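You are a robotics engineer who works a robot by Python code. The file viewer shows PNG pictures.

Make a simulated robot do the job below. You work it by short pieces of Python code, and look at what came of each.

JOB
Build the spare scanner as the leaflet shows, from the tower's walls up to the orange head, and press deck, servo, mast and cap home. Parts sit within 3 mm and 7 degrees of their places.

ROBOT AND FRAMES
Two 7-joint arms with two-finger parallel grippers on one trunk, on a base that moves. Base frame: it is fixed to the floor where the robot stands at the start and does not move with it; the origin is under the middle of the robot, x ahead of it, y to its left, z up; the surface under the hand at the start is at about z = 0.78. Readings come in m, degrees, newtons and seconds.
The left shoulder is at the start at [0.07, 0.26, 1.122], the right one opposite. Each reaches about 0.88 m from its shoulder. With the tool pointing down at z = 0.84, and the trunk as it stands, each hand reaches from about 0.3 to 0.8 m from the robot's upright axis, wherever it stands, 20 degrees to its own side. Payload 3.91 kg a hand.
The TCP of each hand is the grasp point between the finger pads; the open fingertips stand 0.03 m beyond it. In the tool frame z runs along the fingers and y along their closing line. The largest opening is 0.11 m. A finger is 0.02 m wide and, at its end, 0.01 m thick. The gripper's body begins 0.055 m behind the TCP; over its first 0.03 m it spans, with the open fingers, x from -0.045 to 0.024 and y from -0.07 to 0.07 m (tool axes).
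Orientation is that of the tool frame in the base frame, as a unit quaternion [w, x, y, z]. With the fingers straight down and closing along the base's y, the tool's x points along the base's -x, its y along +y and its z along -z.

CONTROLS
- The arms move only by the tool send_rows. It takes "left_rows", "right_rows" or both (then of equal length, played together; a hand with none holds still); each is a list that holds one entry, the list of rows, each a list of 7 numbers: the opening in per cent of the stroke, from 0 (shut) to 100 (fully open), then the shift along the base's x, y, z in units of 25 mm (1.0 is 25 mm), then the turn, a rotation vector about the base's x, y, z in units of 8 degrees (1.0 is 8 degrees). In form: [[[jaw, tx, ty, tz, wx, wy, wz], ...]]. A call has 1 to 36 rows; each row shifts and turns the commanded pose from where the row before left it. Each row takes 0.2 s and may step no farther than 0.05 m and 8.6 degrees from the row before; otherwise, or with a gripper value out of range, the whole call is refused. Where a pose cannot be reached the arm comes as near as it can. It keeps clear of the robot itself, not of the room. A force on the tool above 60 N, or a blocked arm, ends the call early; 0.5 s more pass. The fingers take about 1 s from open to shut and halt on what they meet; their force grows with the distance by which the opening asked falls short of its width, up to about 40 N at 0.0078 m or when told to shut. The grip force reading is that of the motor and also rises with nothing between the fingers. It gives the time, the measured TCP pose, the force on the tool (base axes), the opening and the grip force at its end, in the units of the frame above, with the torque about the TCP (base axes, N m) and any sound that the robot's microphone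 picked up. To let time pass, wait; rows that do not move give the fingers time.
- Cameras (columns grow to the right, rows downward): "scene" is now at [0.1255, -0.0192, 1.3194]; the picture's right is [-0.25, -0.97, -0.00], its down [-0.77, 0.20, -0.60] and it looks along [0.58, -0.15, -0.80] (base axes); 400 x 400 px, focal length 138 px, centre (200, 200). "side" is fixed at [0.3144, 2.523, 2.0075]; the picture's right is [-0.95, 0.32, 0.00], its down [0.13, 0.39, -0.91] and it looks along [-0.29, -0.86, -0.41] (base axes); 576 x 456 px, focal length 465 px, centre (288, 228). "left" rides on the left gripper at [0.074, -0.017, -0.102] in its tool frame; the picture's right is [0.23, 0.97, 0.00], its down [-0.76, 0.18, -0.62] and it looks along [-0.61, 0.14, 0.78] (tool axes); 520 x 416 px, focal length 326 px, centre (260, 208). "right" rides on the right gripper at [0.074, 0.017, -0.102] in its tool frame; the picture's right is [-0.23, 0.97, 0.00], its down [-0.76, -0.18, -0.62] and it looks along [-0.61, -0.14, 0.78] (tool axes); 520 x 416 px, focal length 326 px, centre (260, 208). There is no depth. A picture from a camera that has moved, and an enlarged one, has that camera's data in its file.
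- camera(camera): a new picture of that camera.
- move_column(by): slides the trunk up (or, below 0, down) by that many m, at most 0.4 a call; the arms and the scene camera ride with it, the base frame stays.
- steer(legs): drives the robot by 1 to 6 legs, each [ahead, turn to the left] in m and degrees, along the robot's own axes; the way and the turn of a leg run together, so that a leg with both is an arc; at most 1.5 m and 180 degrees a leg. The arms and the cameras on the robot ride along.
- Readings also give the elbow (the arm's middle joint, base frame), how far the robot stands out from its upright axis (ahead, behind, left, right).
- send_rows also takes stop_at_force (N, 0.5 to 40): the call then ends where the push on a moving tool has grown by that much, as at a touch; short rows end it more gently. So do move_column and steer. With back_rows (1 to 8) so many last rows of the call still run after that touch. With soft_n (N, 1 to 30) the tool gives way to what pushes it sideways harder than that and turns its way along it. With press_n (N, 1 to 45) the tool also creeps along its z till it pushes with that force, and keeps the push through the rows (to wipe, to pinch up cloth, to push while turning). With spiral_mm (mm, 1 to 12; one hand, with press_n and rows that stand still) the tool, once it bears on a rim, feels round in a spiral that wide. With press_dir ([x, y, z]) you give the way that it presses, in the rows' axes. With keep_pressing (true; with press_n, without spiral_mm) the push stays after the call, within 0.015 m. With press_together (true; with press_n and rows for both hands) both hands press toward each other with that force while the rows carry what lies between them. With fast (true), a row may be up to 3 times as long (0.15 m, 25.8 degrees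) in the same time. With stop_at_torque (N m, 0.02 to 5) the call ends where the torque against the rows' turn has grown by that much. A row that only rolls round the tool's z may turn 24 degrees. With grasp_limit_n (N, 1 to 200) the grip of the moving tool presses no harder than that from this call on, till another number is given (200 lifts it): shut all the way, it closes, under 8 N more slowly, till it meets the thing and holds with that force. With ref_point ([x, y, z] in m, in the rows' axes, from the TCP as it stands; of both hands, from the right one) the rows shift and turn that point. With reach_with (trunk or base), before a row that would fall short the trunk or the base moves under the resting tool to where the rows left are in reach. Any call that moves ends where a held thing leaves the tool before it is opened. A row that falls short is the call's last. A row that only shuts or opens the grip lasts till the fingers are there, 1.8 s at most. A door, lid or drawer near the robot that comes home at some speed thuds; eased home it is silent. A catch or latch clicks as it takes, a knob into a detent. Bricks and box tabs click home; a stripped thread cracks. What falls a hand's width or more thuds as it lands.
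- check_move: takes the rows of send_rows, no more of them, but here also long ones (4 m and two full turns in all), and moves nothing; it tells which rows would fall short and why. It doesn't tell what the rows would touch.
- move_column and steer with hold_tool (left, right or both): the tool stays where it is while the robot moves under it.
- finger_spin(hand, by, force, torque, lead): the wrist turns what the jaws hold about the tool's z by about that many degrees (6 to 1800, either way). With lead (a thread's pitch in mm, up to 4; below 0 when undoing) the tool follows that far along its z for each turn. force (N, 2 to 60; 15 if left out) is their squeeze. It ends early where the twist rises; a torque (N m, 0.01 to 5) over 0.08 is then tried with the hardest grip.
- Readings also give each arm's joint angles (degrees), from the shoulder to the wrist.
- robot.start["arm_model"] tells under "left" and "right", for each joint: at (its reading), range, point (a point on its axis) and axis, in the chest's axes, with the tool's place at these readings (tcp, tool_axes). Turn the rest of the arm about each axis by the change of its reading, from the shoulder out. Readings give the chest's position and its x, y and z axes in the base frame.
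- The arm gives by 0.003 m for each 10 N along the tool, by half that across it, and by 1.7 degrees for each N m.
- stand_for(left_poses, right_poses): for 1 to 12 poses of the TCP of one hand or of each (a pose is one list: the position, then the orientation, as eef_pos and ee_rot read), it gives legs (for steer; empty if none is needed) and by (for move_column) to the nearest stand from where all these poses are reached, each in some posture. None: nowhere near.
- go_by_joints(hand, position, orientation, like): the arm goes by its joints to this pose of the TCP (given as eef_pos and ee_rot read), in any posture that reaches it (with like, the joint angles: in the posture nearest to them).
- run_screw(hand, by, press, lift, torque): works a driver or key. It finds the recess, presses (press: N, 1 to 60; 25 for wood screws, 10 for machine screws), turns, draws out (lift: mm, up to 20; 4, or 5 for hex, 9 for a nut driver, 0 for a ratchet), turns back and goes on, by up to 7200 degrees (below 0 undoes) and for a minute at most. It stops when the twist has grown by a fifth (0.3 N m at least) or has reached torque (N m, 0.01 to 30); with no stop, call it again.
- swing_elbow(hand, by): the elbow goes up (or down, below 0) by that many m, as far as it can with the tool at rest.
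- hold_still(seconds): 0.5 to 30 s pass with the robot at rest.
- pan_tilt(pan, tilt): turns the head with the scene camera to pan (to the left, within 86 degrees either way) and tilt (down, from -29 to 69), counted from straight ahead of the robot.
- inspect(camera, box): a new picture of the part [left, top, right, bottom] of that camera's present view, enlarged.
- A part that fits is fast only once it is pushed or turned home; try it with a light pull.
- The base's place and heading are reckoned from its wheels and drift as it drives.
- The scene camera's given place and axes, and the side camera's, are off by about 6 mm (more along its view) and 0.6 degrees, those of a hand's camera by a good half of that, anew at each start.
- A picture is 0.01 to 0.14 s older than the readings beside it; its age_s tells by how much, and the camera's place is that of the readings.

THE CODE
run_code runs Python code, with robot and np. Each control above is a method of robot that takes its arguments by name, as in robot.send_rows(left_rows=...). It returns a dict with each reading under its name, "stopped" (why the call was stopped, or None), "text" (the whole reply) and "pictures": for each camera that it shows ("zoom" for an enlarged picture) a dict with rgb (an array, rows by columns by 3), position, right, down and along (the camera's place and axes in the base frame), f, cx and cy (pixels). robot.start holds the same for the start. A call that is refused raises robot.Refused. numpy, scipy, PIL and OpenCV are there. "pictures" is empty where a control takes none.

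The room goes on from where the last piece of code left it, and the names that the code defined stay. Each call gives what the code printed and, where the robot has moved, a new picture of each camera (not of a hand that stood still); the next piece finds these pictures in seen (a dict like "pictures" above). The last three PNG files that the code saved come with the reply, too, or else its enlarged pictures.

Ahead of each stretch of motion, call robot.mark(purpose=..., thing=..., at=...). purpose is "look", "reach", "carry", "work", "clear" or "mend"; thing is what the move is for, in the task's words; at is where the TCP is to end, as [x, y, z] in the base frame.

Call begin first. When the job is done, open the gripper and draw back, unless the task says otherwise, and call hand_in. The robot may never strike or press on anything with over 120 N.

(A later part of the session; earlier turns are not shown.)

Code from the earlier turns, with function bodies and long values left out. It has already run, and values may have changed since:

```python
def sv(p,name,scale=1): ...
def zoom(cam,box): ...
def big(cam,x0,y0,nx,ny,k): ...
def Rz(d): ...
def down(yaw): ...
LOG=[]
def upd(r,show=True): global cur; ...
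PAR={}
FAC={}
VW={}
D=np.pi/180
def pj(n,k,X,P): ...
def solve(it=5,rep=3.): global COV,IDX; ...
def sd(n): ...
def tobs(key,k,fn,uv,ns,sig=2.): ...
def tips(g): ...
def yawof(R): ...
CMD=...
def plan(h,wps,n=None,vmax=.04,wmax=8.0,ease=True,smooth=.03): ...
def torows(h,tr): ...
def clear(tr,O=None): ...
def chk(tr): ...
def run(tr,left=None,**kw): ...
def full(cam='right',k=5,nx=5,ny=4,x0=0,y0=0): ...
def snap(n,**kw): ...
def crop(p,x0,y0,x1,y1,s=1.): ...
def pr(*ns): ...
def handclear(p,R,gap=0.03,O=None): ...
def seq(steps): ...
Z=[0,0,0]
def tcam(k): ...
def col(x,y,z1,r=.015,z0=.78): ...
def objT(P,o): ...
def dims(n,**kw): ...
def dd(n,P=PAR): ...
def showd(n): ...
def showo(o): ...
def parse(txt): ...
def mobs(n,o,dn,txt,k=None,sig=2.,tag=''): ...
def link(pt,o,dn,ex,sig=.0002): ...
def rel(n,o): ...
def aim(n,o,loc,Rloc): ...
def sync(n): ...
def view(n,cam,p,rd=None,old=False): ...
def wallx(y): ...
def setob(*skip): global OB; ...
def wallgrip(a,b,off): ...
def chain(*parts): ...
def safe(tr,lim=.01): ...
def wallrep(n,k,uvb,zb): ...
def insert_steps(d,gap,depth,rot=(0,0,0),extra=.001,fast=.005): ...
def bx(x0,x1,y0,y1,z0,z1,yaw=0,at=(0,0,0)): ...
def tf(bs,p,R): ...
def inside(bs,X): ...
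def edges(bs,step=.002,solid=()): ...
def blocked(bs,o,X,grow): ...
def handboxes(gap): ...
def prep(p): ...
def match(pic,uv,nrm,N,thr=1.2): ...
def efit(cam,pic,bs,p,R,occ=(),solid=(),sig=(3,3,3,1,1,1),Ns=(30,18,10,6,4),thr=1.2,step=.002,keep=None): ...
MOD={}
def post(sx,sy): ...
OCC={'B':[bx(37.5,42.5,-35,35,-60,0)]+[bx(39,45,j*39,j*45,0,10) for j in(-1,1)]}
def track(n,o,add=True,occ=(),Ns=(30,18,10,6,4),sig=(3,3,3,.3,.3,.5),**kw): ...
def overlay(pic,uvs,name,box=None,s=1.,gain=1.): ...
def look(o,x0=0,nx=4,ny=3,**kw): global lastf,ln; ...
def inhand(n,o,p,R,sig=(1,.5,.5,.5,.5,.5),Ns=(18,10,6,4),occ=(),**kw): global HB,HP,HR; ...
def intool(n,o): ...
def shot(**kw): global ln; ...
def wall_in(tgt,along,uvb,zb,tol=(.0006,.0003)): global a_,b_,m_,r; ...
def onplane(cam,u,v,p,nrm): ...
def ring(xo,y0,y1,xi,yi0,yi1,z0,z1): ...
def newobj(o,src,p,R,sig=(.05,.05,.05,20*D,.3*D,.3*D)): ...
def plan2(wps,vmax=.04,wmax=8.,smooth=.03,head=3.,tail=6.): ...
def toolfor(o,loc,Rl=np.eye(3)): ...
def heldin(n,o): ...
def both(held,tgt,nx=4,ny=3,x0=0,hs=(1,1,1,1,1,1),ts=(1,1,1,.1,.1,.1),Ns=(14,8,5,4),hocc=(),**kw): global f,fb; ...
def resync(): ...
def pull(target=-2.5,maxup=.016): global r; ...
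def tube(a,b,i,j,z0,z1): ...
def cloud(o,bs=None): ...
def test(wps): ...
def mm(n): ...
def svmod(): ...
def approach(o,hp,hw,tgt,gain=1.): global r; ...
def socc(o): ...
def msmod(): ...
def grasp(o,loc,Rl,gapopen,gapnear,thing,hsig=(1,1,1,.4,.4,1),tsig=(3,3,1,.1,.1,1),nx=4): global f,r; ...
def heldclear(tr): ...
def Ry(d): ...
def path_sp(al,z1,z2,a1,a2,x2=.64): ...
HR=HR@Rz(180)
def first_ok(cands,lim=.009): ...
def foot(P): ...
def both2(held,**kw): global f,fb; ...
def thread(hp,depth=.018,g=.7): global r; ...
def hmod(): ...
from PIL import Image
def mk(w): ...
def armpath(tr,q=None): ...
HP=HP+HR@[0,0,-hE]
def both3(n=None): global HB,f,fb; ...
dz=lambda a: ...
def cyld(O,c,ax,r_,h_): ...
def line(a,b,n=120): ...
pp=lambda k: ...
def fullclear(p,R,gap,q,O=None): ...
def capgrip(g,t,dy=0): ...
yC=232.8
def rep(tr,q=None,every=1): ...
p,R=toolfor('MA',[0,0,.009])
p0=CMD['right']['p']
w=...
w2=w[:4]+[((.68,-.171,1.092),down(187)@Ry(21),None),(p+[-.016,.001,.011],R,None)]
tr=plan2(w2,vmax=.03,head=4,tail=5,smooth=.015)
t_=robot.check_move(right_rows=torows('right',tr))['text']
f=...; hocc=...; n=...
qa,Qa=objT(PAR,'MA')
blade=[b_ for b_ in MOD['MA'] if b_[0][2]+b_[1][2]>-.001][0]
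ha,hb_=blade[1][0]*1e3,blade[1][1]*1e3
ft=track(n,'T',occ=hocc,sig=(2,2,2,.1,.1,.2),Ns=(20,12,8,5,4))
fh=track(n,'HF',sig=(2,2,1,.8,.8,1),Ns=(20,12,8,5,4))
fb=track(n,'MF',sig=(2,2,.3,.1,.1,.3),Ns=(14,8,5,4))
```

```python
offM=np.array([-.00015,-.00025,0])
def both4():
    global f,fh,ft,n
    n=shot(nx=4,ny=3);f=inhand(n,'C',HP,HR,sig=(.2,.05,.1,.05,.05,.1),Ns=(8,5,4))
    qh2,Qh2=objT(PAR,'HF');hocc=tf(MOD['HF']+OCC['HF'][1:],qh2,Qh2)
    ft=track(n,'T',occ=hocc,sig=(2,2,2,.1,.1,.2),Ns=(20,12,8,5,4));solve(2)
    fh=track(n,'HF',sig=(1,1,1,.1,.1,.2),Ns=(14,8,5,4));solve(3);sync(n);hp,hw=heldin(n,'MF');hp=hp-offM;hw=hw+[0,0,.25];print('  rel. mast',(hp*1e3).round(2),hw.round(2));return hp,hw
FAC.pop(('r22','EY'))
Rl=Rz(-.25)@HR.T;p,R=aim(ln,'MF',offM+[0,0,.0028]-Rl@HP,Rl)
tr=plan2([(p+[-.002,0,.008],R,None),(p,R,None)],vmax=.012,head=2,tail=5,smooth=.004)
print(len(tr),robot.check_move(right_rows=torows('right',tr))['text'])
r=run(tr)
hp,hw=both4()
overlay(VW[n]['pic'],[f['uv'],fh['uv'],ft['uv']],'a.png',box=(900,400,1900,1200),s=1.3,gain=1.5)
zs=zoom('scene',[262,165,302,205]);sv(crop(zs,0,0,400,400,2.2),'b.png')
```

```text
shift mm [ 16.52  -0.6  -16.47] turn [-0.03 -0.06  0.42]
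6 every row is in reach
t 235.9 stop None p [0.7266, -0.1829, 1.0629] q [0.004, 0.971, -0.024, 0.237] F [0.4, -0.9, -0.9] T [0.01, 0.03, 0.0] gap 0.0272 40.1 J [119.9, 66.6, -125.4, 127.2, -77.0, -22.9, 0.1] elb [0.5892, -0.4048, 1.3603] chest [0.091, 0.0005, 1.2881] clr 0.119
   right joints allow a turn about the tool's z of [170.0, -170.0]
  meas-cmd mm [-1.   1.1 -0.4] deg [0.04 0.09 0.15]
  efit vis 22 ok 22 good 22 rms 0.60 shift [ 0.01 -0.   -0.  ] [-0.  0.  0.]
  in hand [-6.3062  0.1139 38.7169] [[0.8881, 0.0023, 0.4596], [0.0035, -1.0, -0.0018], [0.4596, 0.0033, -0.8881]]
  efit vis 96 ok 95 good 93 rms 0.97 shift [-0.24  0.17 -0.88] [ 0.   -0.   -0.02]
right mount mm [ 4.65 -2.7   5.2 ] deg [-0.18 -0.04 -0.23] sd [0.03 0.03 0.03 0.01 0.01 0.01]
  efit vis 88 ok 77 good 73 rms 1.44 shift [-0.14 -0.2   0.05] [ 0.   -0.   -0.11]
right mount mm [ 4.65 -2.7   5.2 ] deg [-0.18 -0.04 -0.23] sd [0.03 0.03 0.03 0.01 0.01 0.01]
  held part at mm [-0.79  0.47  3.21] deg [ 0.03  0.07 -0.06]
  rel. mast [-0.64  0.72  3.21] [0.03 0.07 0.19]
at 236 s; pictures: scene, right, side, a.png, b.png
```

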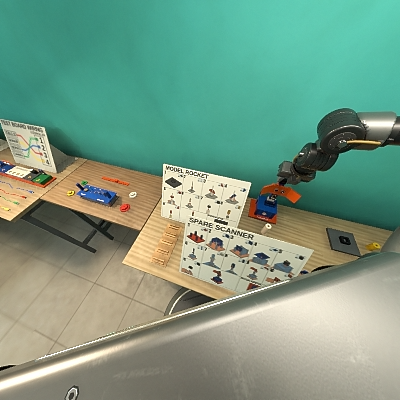

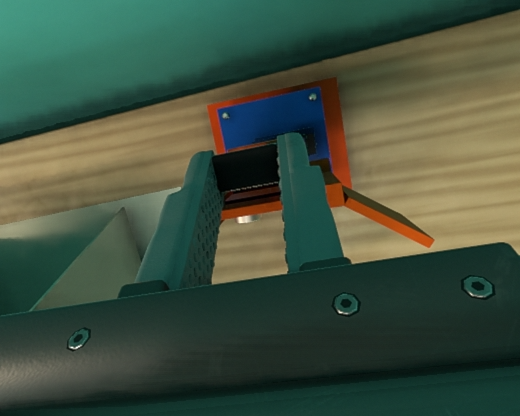

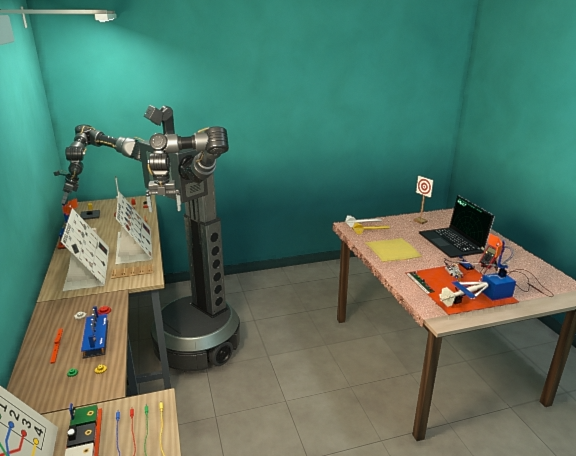

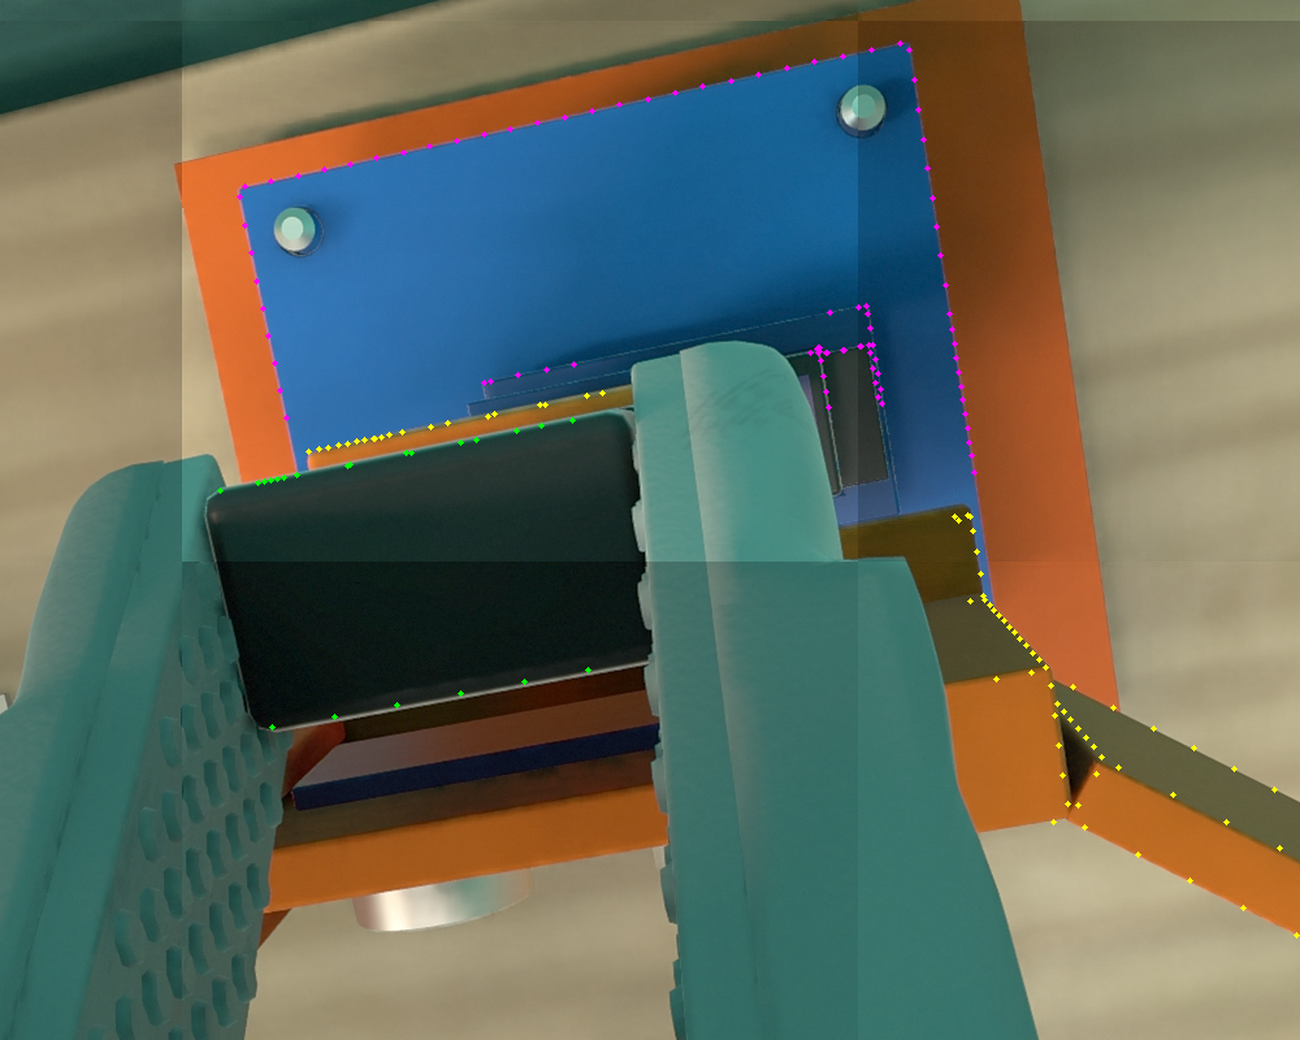

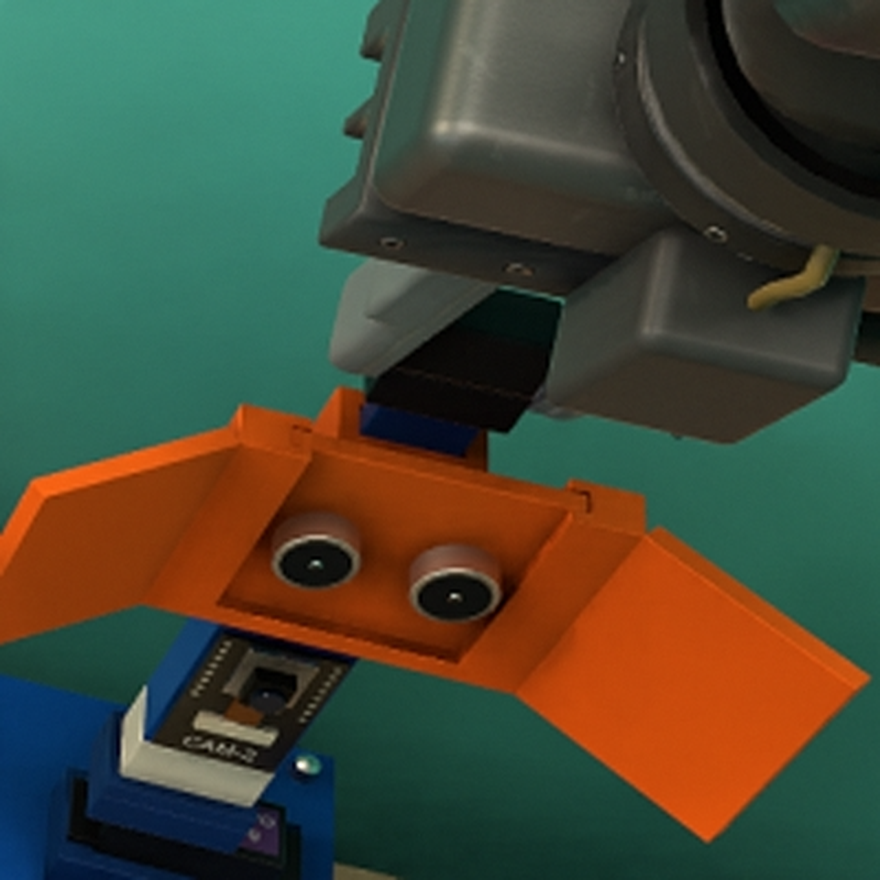

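```python
tr=seq([(Qa@[-hp[0]*.85,-hp[1]*.85,-.0008],None),([0,0,-.0012],None)]+[([0,0,-.0008],None)]*4+[([0,0,-.0012],None)]*7)
r=run(tr,stop_at_force=5);print(r['text'][-300:] if 'heard' in r['text'] else 'no sound')
hp,hw=both4()
zs=zoom('scene',[262,165,302,205]);sv(crop(zs,0,0,400,400,2.2),'a.png')
```

```text
t 239.0 stop stopped in row 13 (right hand): the force on the tool changed by as much as was asked; the commanded pose now lies on the row's line, as far along as the tool got p [0.7288, -0.1834, 1.0546] q [0.004, 0.971, -0.024, 0.237] F [-1.2, 0.6, 1.4] T [-0.02, 0.0, -0.01] gap 0.0272 40.3 J [118.2, 66.8, -125.4, 126.7, -75.9, -24.3, -0.5] elb [0.5843, -0.4056, 1.3546] chest [0.091, 0.0005, 1.288] clr 0.110
   right joints allow a turn about the tool's z of [170.0, -170.0]
   stopped in row 13 (right hand) the force on the tool changed by as much as was asked; the commanded pose now lies on the row's line, as far along as the tool got
  meas-cmd mm [1.4 0.7 4.5] deg [0.01 0.02 0.01]
  STOPPED, command reset
no sound
  efit vis 22 ok 22 good 22 rms 0.53 shift [-0.02 -0.   -0.01] [-0.  0.  0.]
  in hand [-6.323   0.1138 38.7119] [[0.8882, 0.0023, 0.4595], [0.0036, -1.0, -0.0018], [0.4595, 0.0033, -0.8882]]
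  efit vis 98 ok 98 good 98 rms 0.91 shift [ 0.31  0.74 -0.03] [-0.   -0.   -0.01]
right mount mm [ 4.65 -2.7   5.2 ] deg [-0.18 -0.04 -0.23] sd [0.03 0.03 0.03 0.01 0.01 0.01]
  efit vis 63 ok 49 good 48 rms 1.29 shift [-0.04 -0.19  0.1 ] [ 0.01  0.   -0.08]
right mount mm [ 4.65 -2.7   5.2 ] deg [-0.18 -0.04 -0.23] sd [0.03 0.03 0.03 0.01 0.01 0.01]
  held part at mm [-0.26 -0.16 -6.14] deg [-0.03  0.06 -0.02]
  rel. mast [-0.11  0.09 -6.14] [-0.03  0.06  0.23]
at 239 s; pictures: scene, right, side, a.png
```

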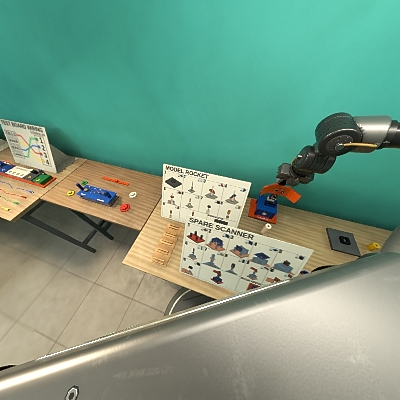

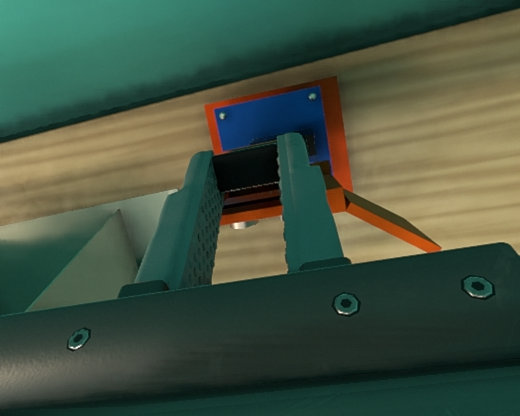

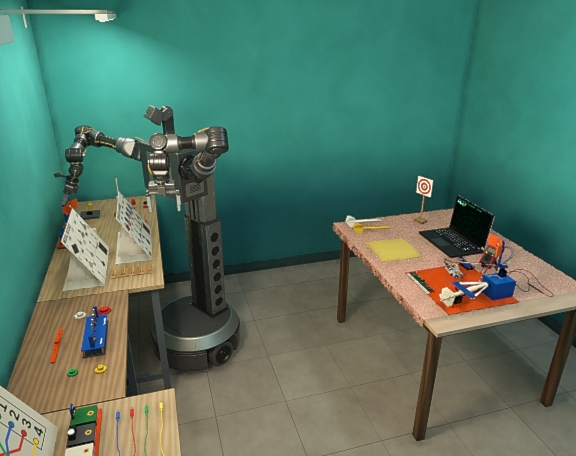

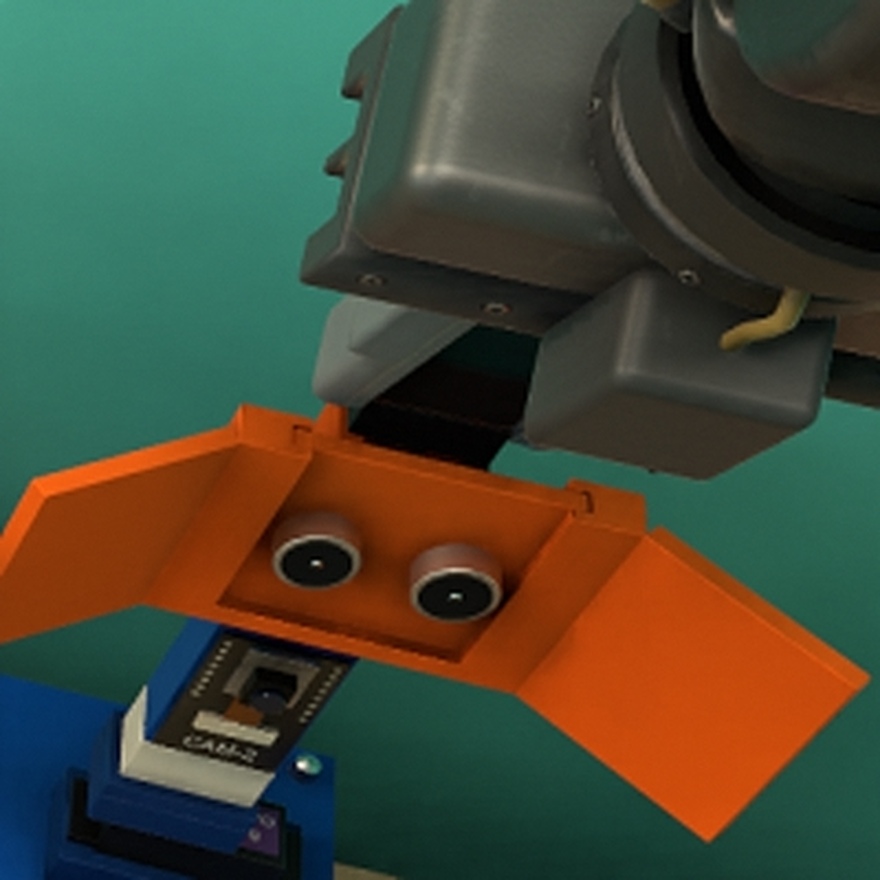

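```python
robot.mark(purpose='work',thing='cap',at=(CMD['right']['p']+[0,0,-.0035]).tolist())
r=run(seq([([-.0003,0,-.0016],None)]+[([0,0,-.0016],None)]*5+[(Z,None)]*3))
print([l for l in r['text'].replace(';','\n').split('\n') if 'heard' in l or 'snap' in l or 'sound' in l])
hp,hw=both4()
zs=zoom('scene',[262,165,302,205]);sv(crop(zs,0,0,400,400,2.2),'a.png')
zd=zoom('side',[45,175,95,225]);sv(crop(zd,0,0,zd['rgb'].shape[1],zd['rgb'].shape[0],1.5),'b.png')
```

```text
t 240.9 stop None p [0.7267, -0.1826, 1.052] q [0.006, 0.97, -0.024, 0.244] F [-0.4, -1.7, 18.5] T [-0.21, -0.1, -0.05] gap 0.0272 40.0 J [117.4, 66.5, -125.5, 126.9, -75.7, -25.6, 0.0] elb [0.5906, -0.4005, 1.3503] chest [0.0898, 0.0015, 1.2892] clr 0.109
   left_mean force [-0.16, -0.29, 0.18]
   right_mean force [-0.1, -1.25, 17.91]
   right joints allow a turn about the tool's z of [170.0, -170.0]
   heard snap, pop
  meas-cmd mm [-0.5  1.5  7.3] deg [-0.18 -0.78 -0.08]
['heard: snap, pop']
  efit vis 22 ok 22 good 22 rms 0.53 shift [-0. -0. -0.] [-0.  0.  0.]
  in hand [-6.3237  0.1138 38.7089] [[0.8882, 0.0024, 0.4595], [0.0036, -1.0, -0.0018], [0.4595, 0.0033, -0.8882]]
  efit vis 94 ok 94 good 93 rms 0.87 shift [ 0.37 -0.64 -0.25] [-0.   -0.   -0.05]
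right mount mm [ 4.65 -2.7   5.2 ] deg [-0.18 -0.04 -0.23] sd [0.03 0.03 0.03 0.01 0.01 0.01]
  efit vis 61 ok 41 good 38 rms 1.15 shift [-0.89  0.6   0.16] [-0.01 -0.02  0.  ]
right mount mm [ 4.65 -2.7   5.2 ] deg [-0.18 -0.04 -0.23] sd [0.03 0.03 0.03 0.01 0.01 0.01]
  held part at mm [-0.51 -0.35 -8.21] deg [-0.   -0.47 -0.02]
  rel. mast [-0.36 -0.1  -8.21] [-0.   -0.47  0.23]
at 241 s; pictures: scene, side, a.png, b.png
```

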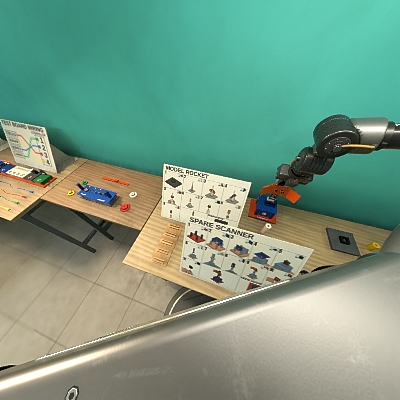

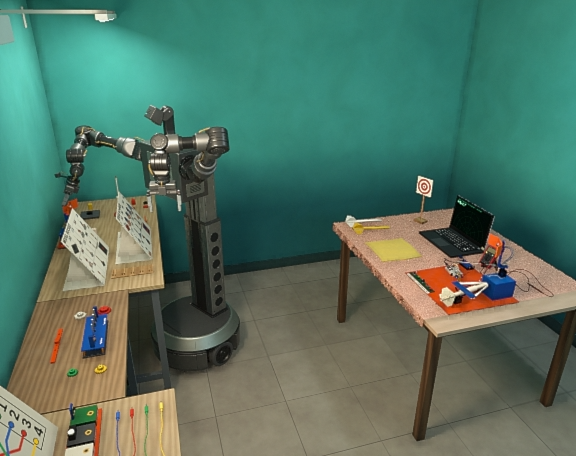

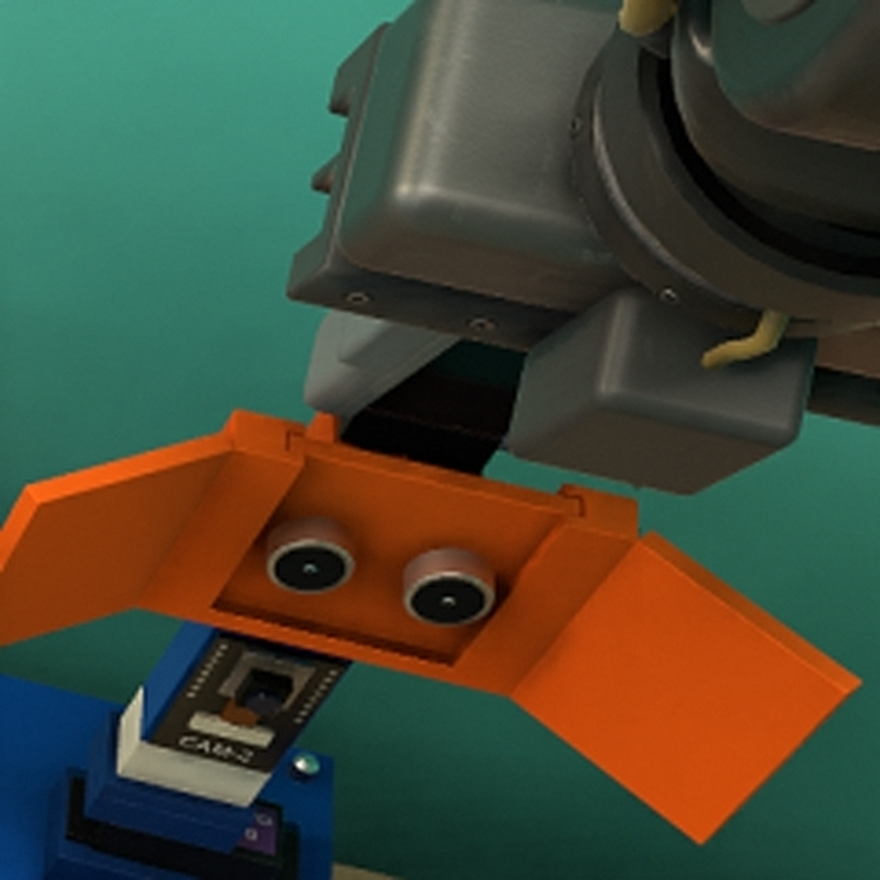

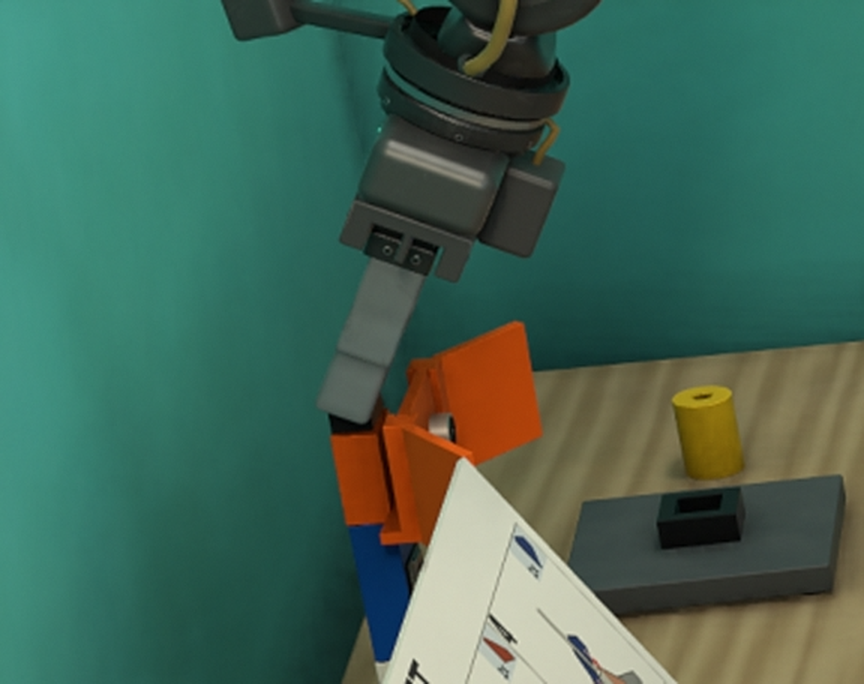

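```python
print(type(LOG),len(LOG),type(LOG[0]))
for L_ in LOG:
    if isinstance(L_,dict) and any('heard' in k_ for k_ in L_):print({k_:L_[k_] for k_ in L_ if k_ in('time','t','heard','right_eef_pos','right_contact_force','right_ft_torque')})
print(r['text'])
print(ln)
nb_='r%d'%(int(ln[1:])-1)
A_=crop(VW[nb_]['pic'],1000,380,1750,1080,1.3);B_=crop(VW[ln]['pic'],1000,380,1750,1080,1.3)
Image.fromarray((255*(np.hstack([A_['rgb'],B_['rgb']])/255.)**.65).astype(np.uint8)).save('a.png')
zs=big('scene',245,165,1,1,6);sv(crop(zs,0,0,400,400,3),'b.png')
```

```text
<class 'list'> 99 <class 'dict'>
{'t': 95.6, 'right_eef_pos': [0.74, -0.1828, 0.8938], 'right_contact_force': [-2.2, -0.5, -1.3], 'right_ft_torque': [-0.01, -0.12, -0.04], 'heard': 'snap'}
{'t': 118.0, 'right_eef_pos': [0.7393, -0.1939, 0.9057], 'right_contact_force': [0.5, -1.9, 7.7], 'right_ft_torque': [0.02, 0.11, 0.02], 'heard': 'snap'}
{'t': 135.7, 'right_eef_pos': [0.7404, -0.1854, 1.0203], 'right_contact_force': [0.6, -1.4, 0.1], 'right_ft_torque': [-0.01, -0.02, -0.01], 'heard': 'snap'}
{'t': 240.9, 'right_eef_pos': [0.7267, -0.1826, 1.052], 'right_contact_force': [-0.4, -1.7, 18.5], 'right_ft_torque': [-0.21, -0.1, -0.05], 'heard': 'snap, pop'}
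t: 240.9
left_eef_pos: [0.2187, 0.5802, 1.2515]
left_ee_rot: [0.0, -0.642, 0.767, -0.001]
left_contact_force: [-0.5, -0.2, 0.5]
left_mean force: [-0.16, -0.29, 0.18]
left_ft_torque: [0.01, 0.0, 0.01]
left_finger_gap: 0.1101
left_finger_force: 0.0
left_joint angles: [159.3, 52.1, -143.0, 116.0, -82.4, 35.9, -172.4]
left_elbow: [-0.026, 0.5628, 1.5114]
right_eef_pos: [0.7267, -0.1826, 1.052]
right_ee_rot: [0.006, 0.97, -0.024, 0.244]
right_contact_force: [-0.4, -1.7, 18.5]
right_mean force: [-0.1, -1.25, 17.91]
right_ft_torque: [-0.21, -0.1, -0.05]
right_finger_gap: 0.0272
right_finger_force: 40.0
right_joint angles: [117.4, 66.5, -125.5, 126.9, -75.7, -25.6, 0.0]
right_elbow: [0.5906, -0.4005, 1.3503]
right joints allow a turn about the tool's z of: [170.0, -170.0]
trunk travel left (down, up): [-0.798, 0.142]
robot x, y, heading: [0.0934, -0.0024, 29.9]
stands out: [0.49, 0.284, 0.633, 0.673]
chest position: [0.0898, 0.0015, 1.2892]
chest axes: [[0.8672, 0.4979, 0.0015], [-0.4979, 0.8672, -0.0014], [-0.002, 0.0005, 1.0]]
head pan, tilt: [-14.2, 53.0]
heard: snap, pop
r85
at 241 s; pictures: a.png, b.png
```

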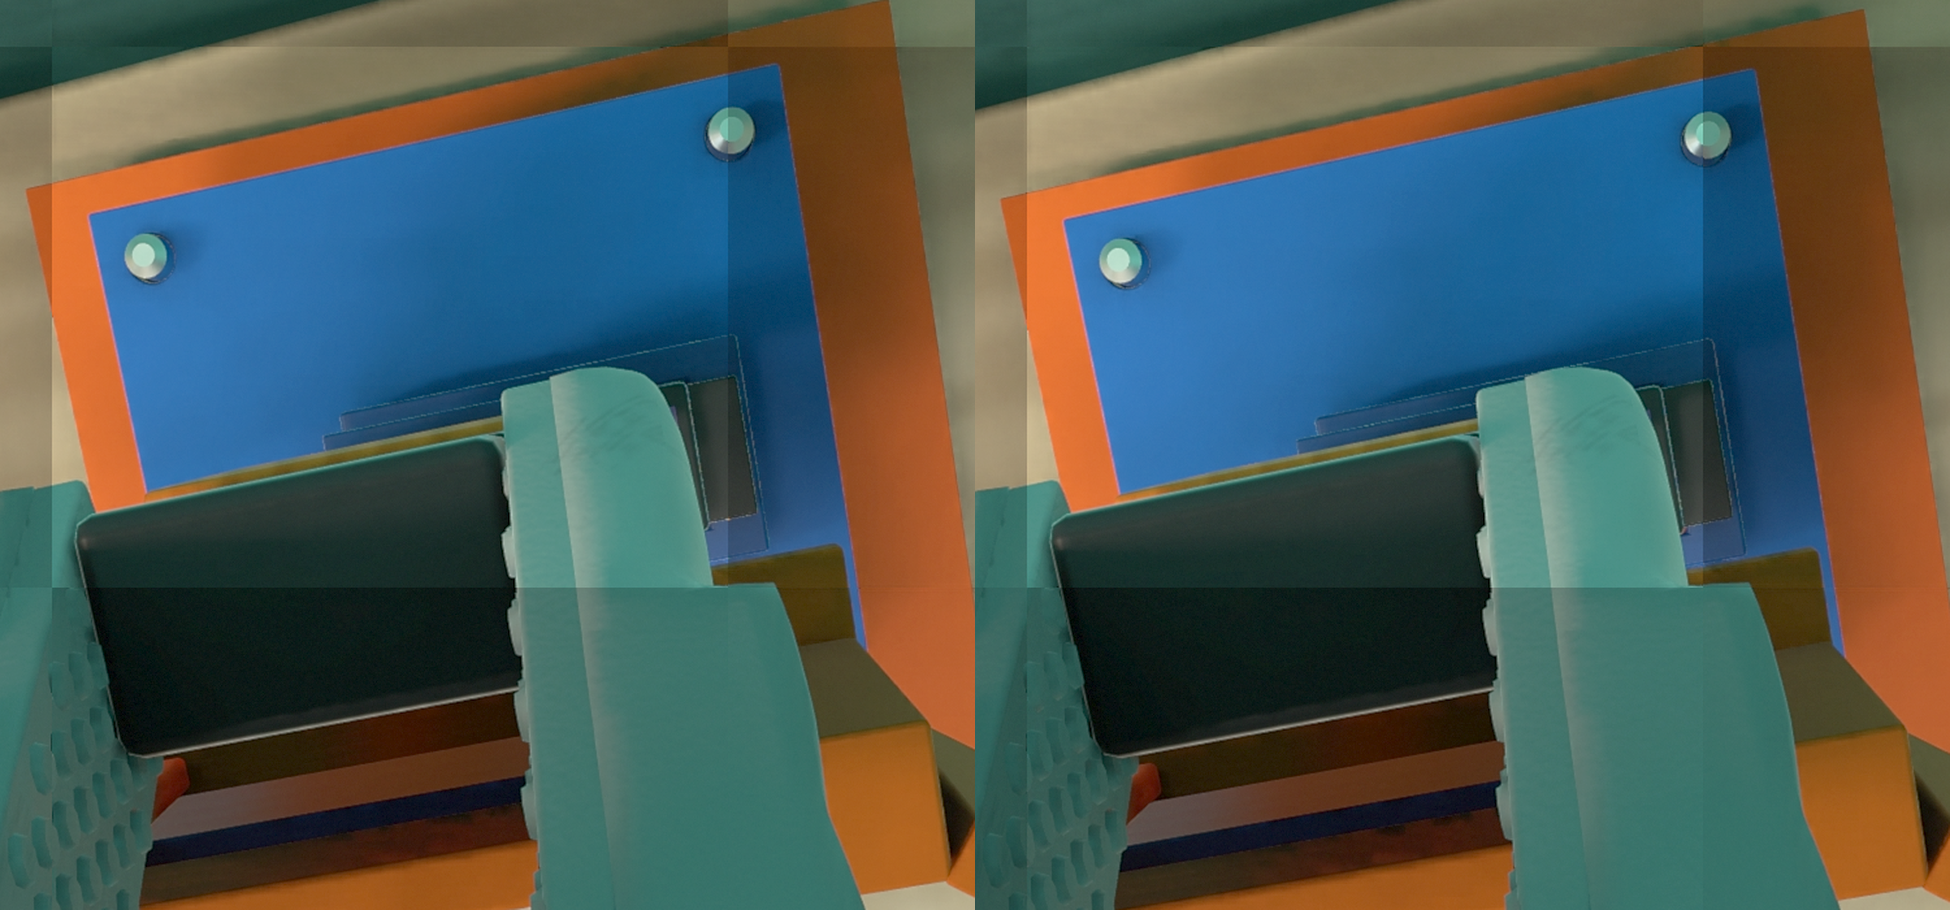

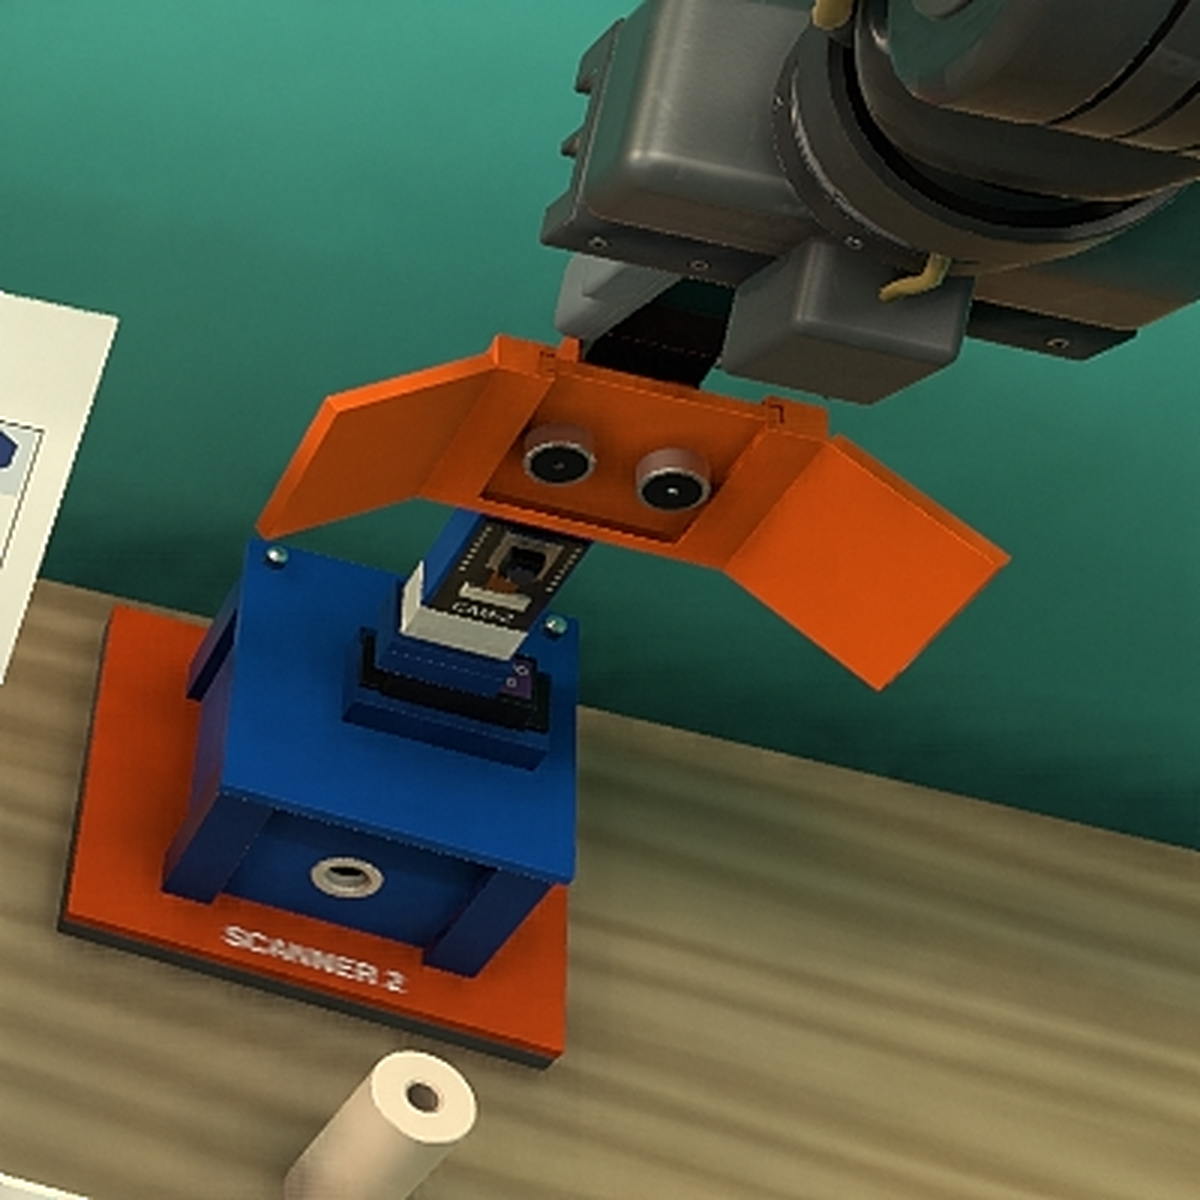

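```python
S_press=zs
robot.mark(purpose='work',thing='cap',at=(np.array(cur['right_eef_pos'])+[0,0,.001]).tolist())
r=run(seq([([0,0,.0017],None)]*5+[(Z,None)]*3))
hp,hw=both4()
zs=big('scene',245,165,1,1,6);sv(crop(zs,0,0,400,400,3),'a.png')
zd=zoom('side',[45,175,95,225]);sv(crop(zd,0,0,zd['rgb'].shape[1],zd['rgb'].shape[0],1.5),'b.png')
```

```text
t 242.6 stop None p [0.7267, -0.1838, 1.0524] q [0.005, 0.971, -0.025, 0.238] F [-0.4, -0.4, 0.9] T [-0.08, -0.06, -0.05] gap 0.0272 40.5 J [117.7, 66.8, -125.1, 126.8, -76.0, -24.6, -0.4] elb [0.591, -0.4042, 1.3536] chest [0.0906, -0.0009, 1.2876] clr 0.108
   left_mean force [0.07, 0.08, 0.18]
   right_mean force [0.36, -0.02, 0.9]
   right joints allow a turn about the tool's z of [170.0, -170.0]
  meas-cmd mm [ 0.   0.3 -8.2] deg [-0.02  0.45 -0.15]
  efit vis 22 ok 22 good 22 rms 0.52 shift [-0. -0. -0.] [-0.  0.  0.]
  in hand [-6.3242  0.1138 38.706 ] [[0.8882, 0.0024, 0.4595], [0.0037, -1.0, -0.0018], [0.4595, 0.0033, -0.8882]]
  efit vis 100 ok 100 good 100 rms 0.87 shift [-0.15 -0.43 -0.2 ] [-0.01  0.   -0.  ]
right mount mm [ 4.65 -2.7   5.2 ] deg [-0.18 -0.04 -0.23] sd [0.03 0.03 0.03 0.01 0.01 0.01]
  efit vis 61 ok 48 good 46 rms 1.29 shift [-0.03 -0.36  0.08] [ 0.01 -0.   -0.05]
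right mount mm [ 4.65 -2.7   5.2 ] deg [-0.18 -0.04 -0.23] sd [0.03 0.03 0.03 0.01 0.01 0.01]
  held part at mm [-0.29 -0.44 -7.37] deg [-0.04 -0.01 -0.04]
  rel. mast [-0.14 -0.19 -7.37] [-0.04 -0.01  0.21]
at 243 s; pictures: scene, side, a.png, b.png
```

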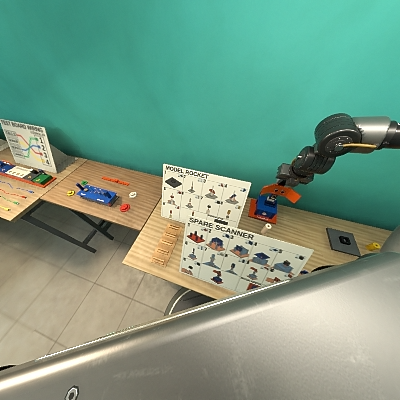

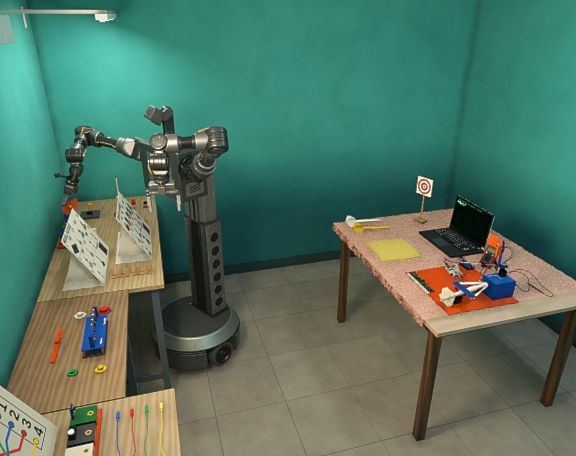

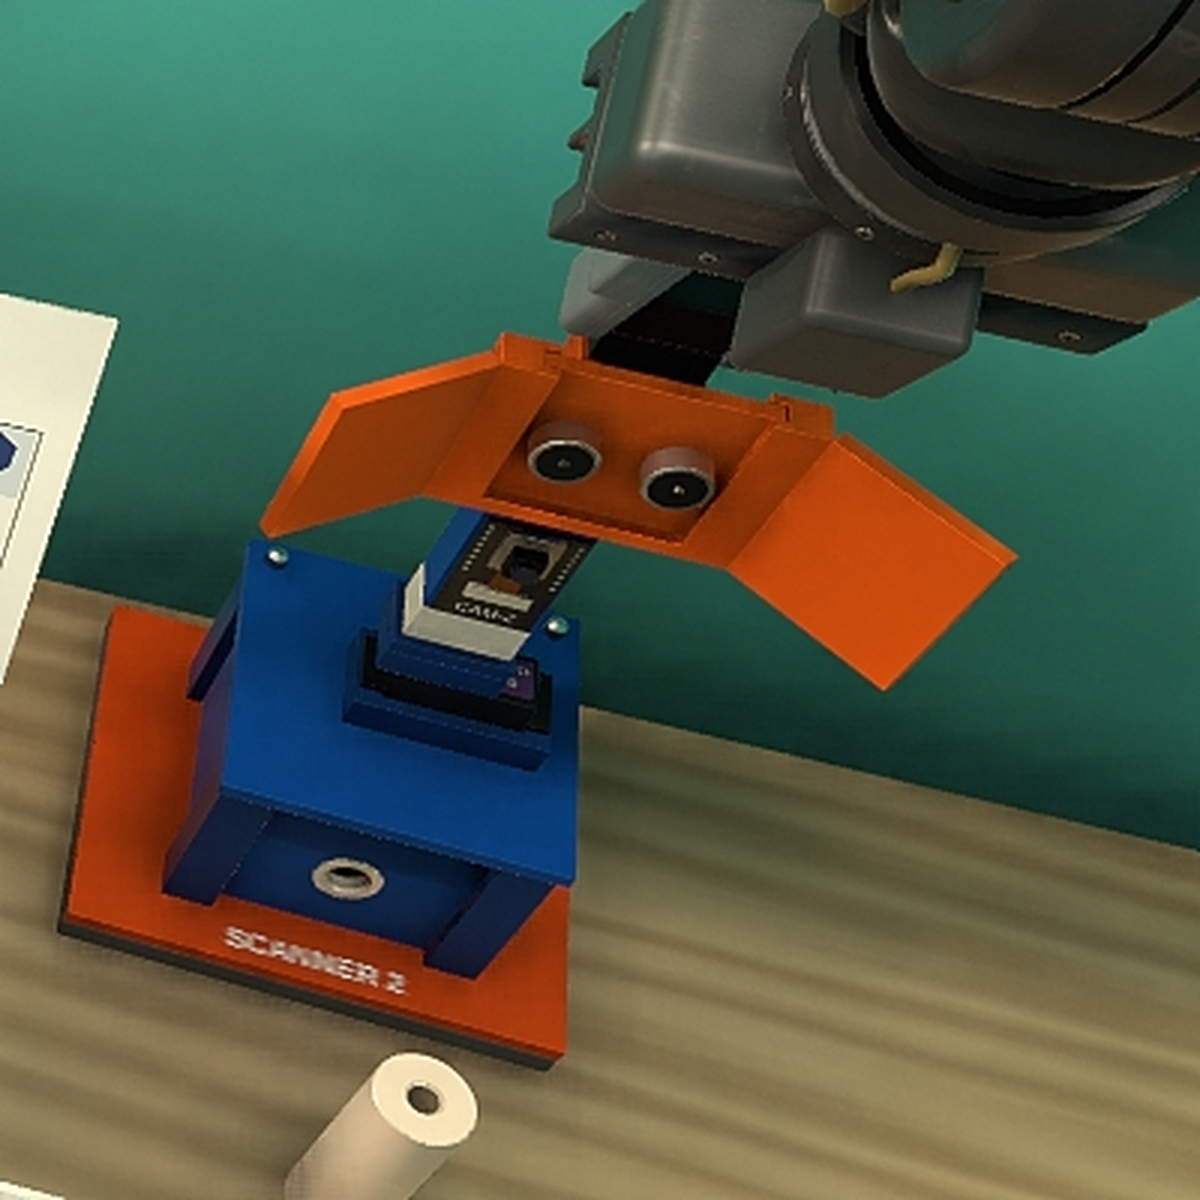

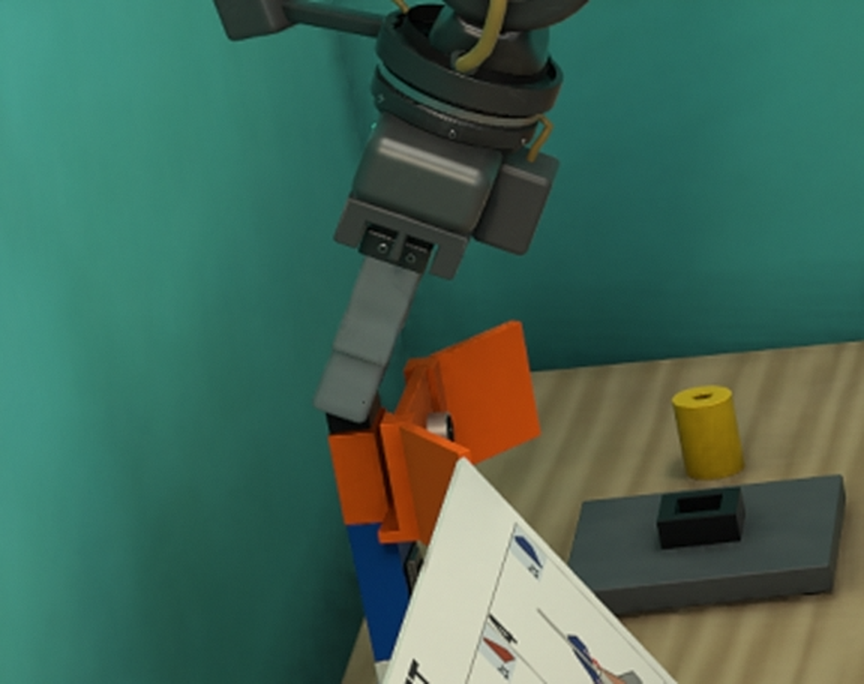

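```python
S_rest=zs;D_rest=zd;z0=cur['right_eef_pos'][2]
for i_ in range(3):
    r=run(seq([([0,0,.0009],None),([0,0,.0006],None)]+[(Z,None)]*3))
    if r['right_mean force'][2]<-2.2 or r['right_eef_pos'][2]-z0>.0025 or 'heard' in r:break
hp,hw=both4()
zs=big('scene',245,165,1,1,6);sv(crop(zs,0,0,400,400,3),'a.png')
zd=zoom('side',[45,175,95,225]);sv(crop(zd,0,0,zd['rgb'].shape[1],zd['rgb'].shape[0],1.5),'b.png')
```

```text
t 243.7 stop None p [0.7271, -0.184, 1.0529] q [0.003, 0.971, -0.023, 0.236] F [0.0, 0.3, -1.0] T [-0.02, 0.03, 0.02] gap 0.0272 40.1 J [117.8, 66.9, -125.0, 126.7, -76.0, -24.4, -0.5] elb [0.589, -0.405, 1.3543] chest [0.0908, -0.0011, 1.2876] clr 0.109
   left_mean force [0.11, -0.13, 0.18]
   right_mean force [0.35, 0.14, -1.72]
   right joints allow a turn about the tool's z of [170.0, -170.0]
  meas-cmd mm [-0.1  0.3 -1.7] deg [0.17 0.2  0.15]
t 244.8 stop None p [0.7273, -0.1837, 1.0549] q [0.005, 0.971, -0.024, 0.238] F [0.4, -2.3, -1.9] T [-0.05, 0.0, -0.01] gap 0.0272 39.8 J [118.0, 66.7, -125.0, 126.9, -76.4, -24.2, -0.1] elb [0.5921, -0.4016, 1.3552] chest [0.0908, -0.0012, 1.2876] clr 0.110
   left_mean force [-0.24, -0.11, 0.17]
   right_mean force [0.38, -0.4, -1.52]
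   right joints allow a turn about the tool's z of [170.0, -170.0]
  meas-cmd mm [ 0.1  0.6 -1.2] deg [-0.03 -0.02 -0.01]
t 245.9 stop None p [0.7289, -0.1839, 1.0552] q [0.005, 0.971, -0.024, 0.238] F [0.6, -0.2, -2.3] T [-0.05, 0.01, 0.02] gap 0.0272 40.3 J [118.2, 66.8, -124.8, 126.8, -76.5, -24.0, -0.3] elb [0.5895, -0.4017, 1.3534] chest [0.0908, -0.0011, 1.2876] clr 0.112
   left_mean force [-0.57, -0.4, -0.2]
   right_mean force [0.42, -0.46, -1.74]
   right joints allow a turn about the tool's z of [170.0, -170.0]
  meas-cmd mm [ 1.7  0.4 -2.4] deg [-0.03 -0.02 -0.01]
  efit vis 22 ok 22 good 22 rms 0.51 shift [ 0. -0. -0.] [-0.  0.  0.]
  in hand [-6.3234  0.1138 38.7034] [[0.8882, 0.0025, 0.4595], [0.0037, -1.0, -0.0018], [0.4595, 0.0033, -0.8882]]
  efit vis 99 ok 99 good 94 rms 0.67 shift [ 1.2  -0.26 -0.75] [-0.    0.   -0.01]
right mount mm [ 4.65 -2.7   5.2 ] deg [-0.18 -0.04 -0.23] sd [0.03 0.03 0.03 0.01 0.01 0.01]
  efit vis 63 ok 49 good 46 rms 1.31 shift [-0.22 -0.31  0.26] [ 0.01 -0.   -0.02]
right mount mm [ 4.65 -2.7   5.2 ] deg [-0.18 -0.04 -0.23] sd [0.03 0.03 0.03 0.01 0.01 0.01]
  held part at mm [ 0.33  0.   -4.43] deg [-0.17  0.11 -0.05]
  rel. mast [ 0.48  0.25 -4.43] [-0.17  0.11  0.2 ]
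at 246 s; pictures: scene, right, side, a.png, b.png
```

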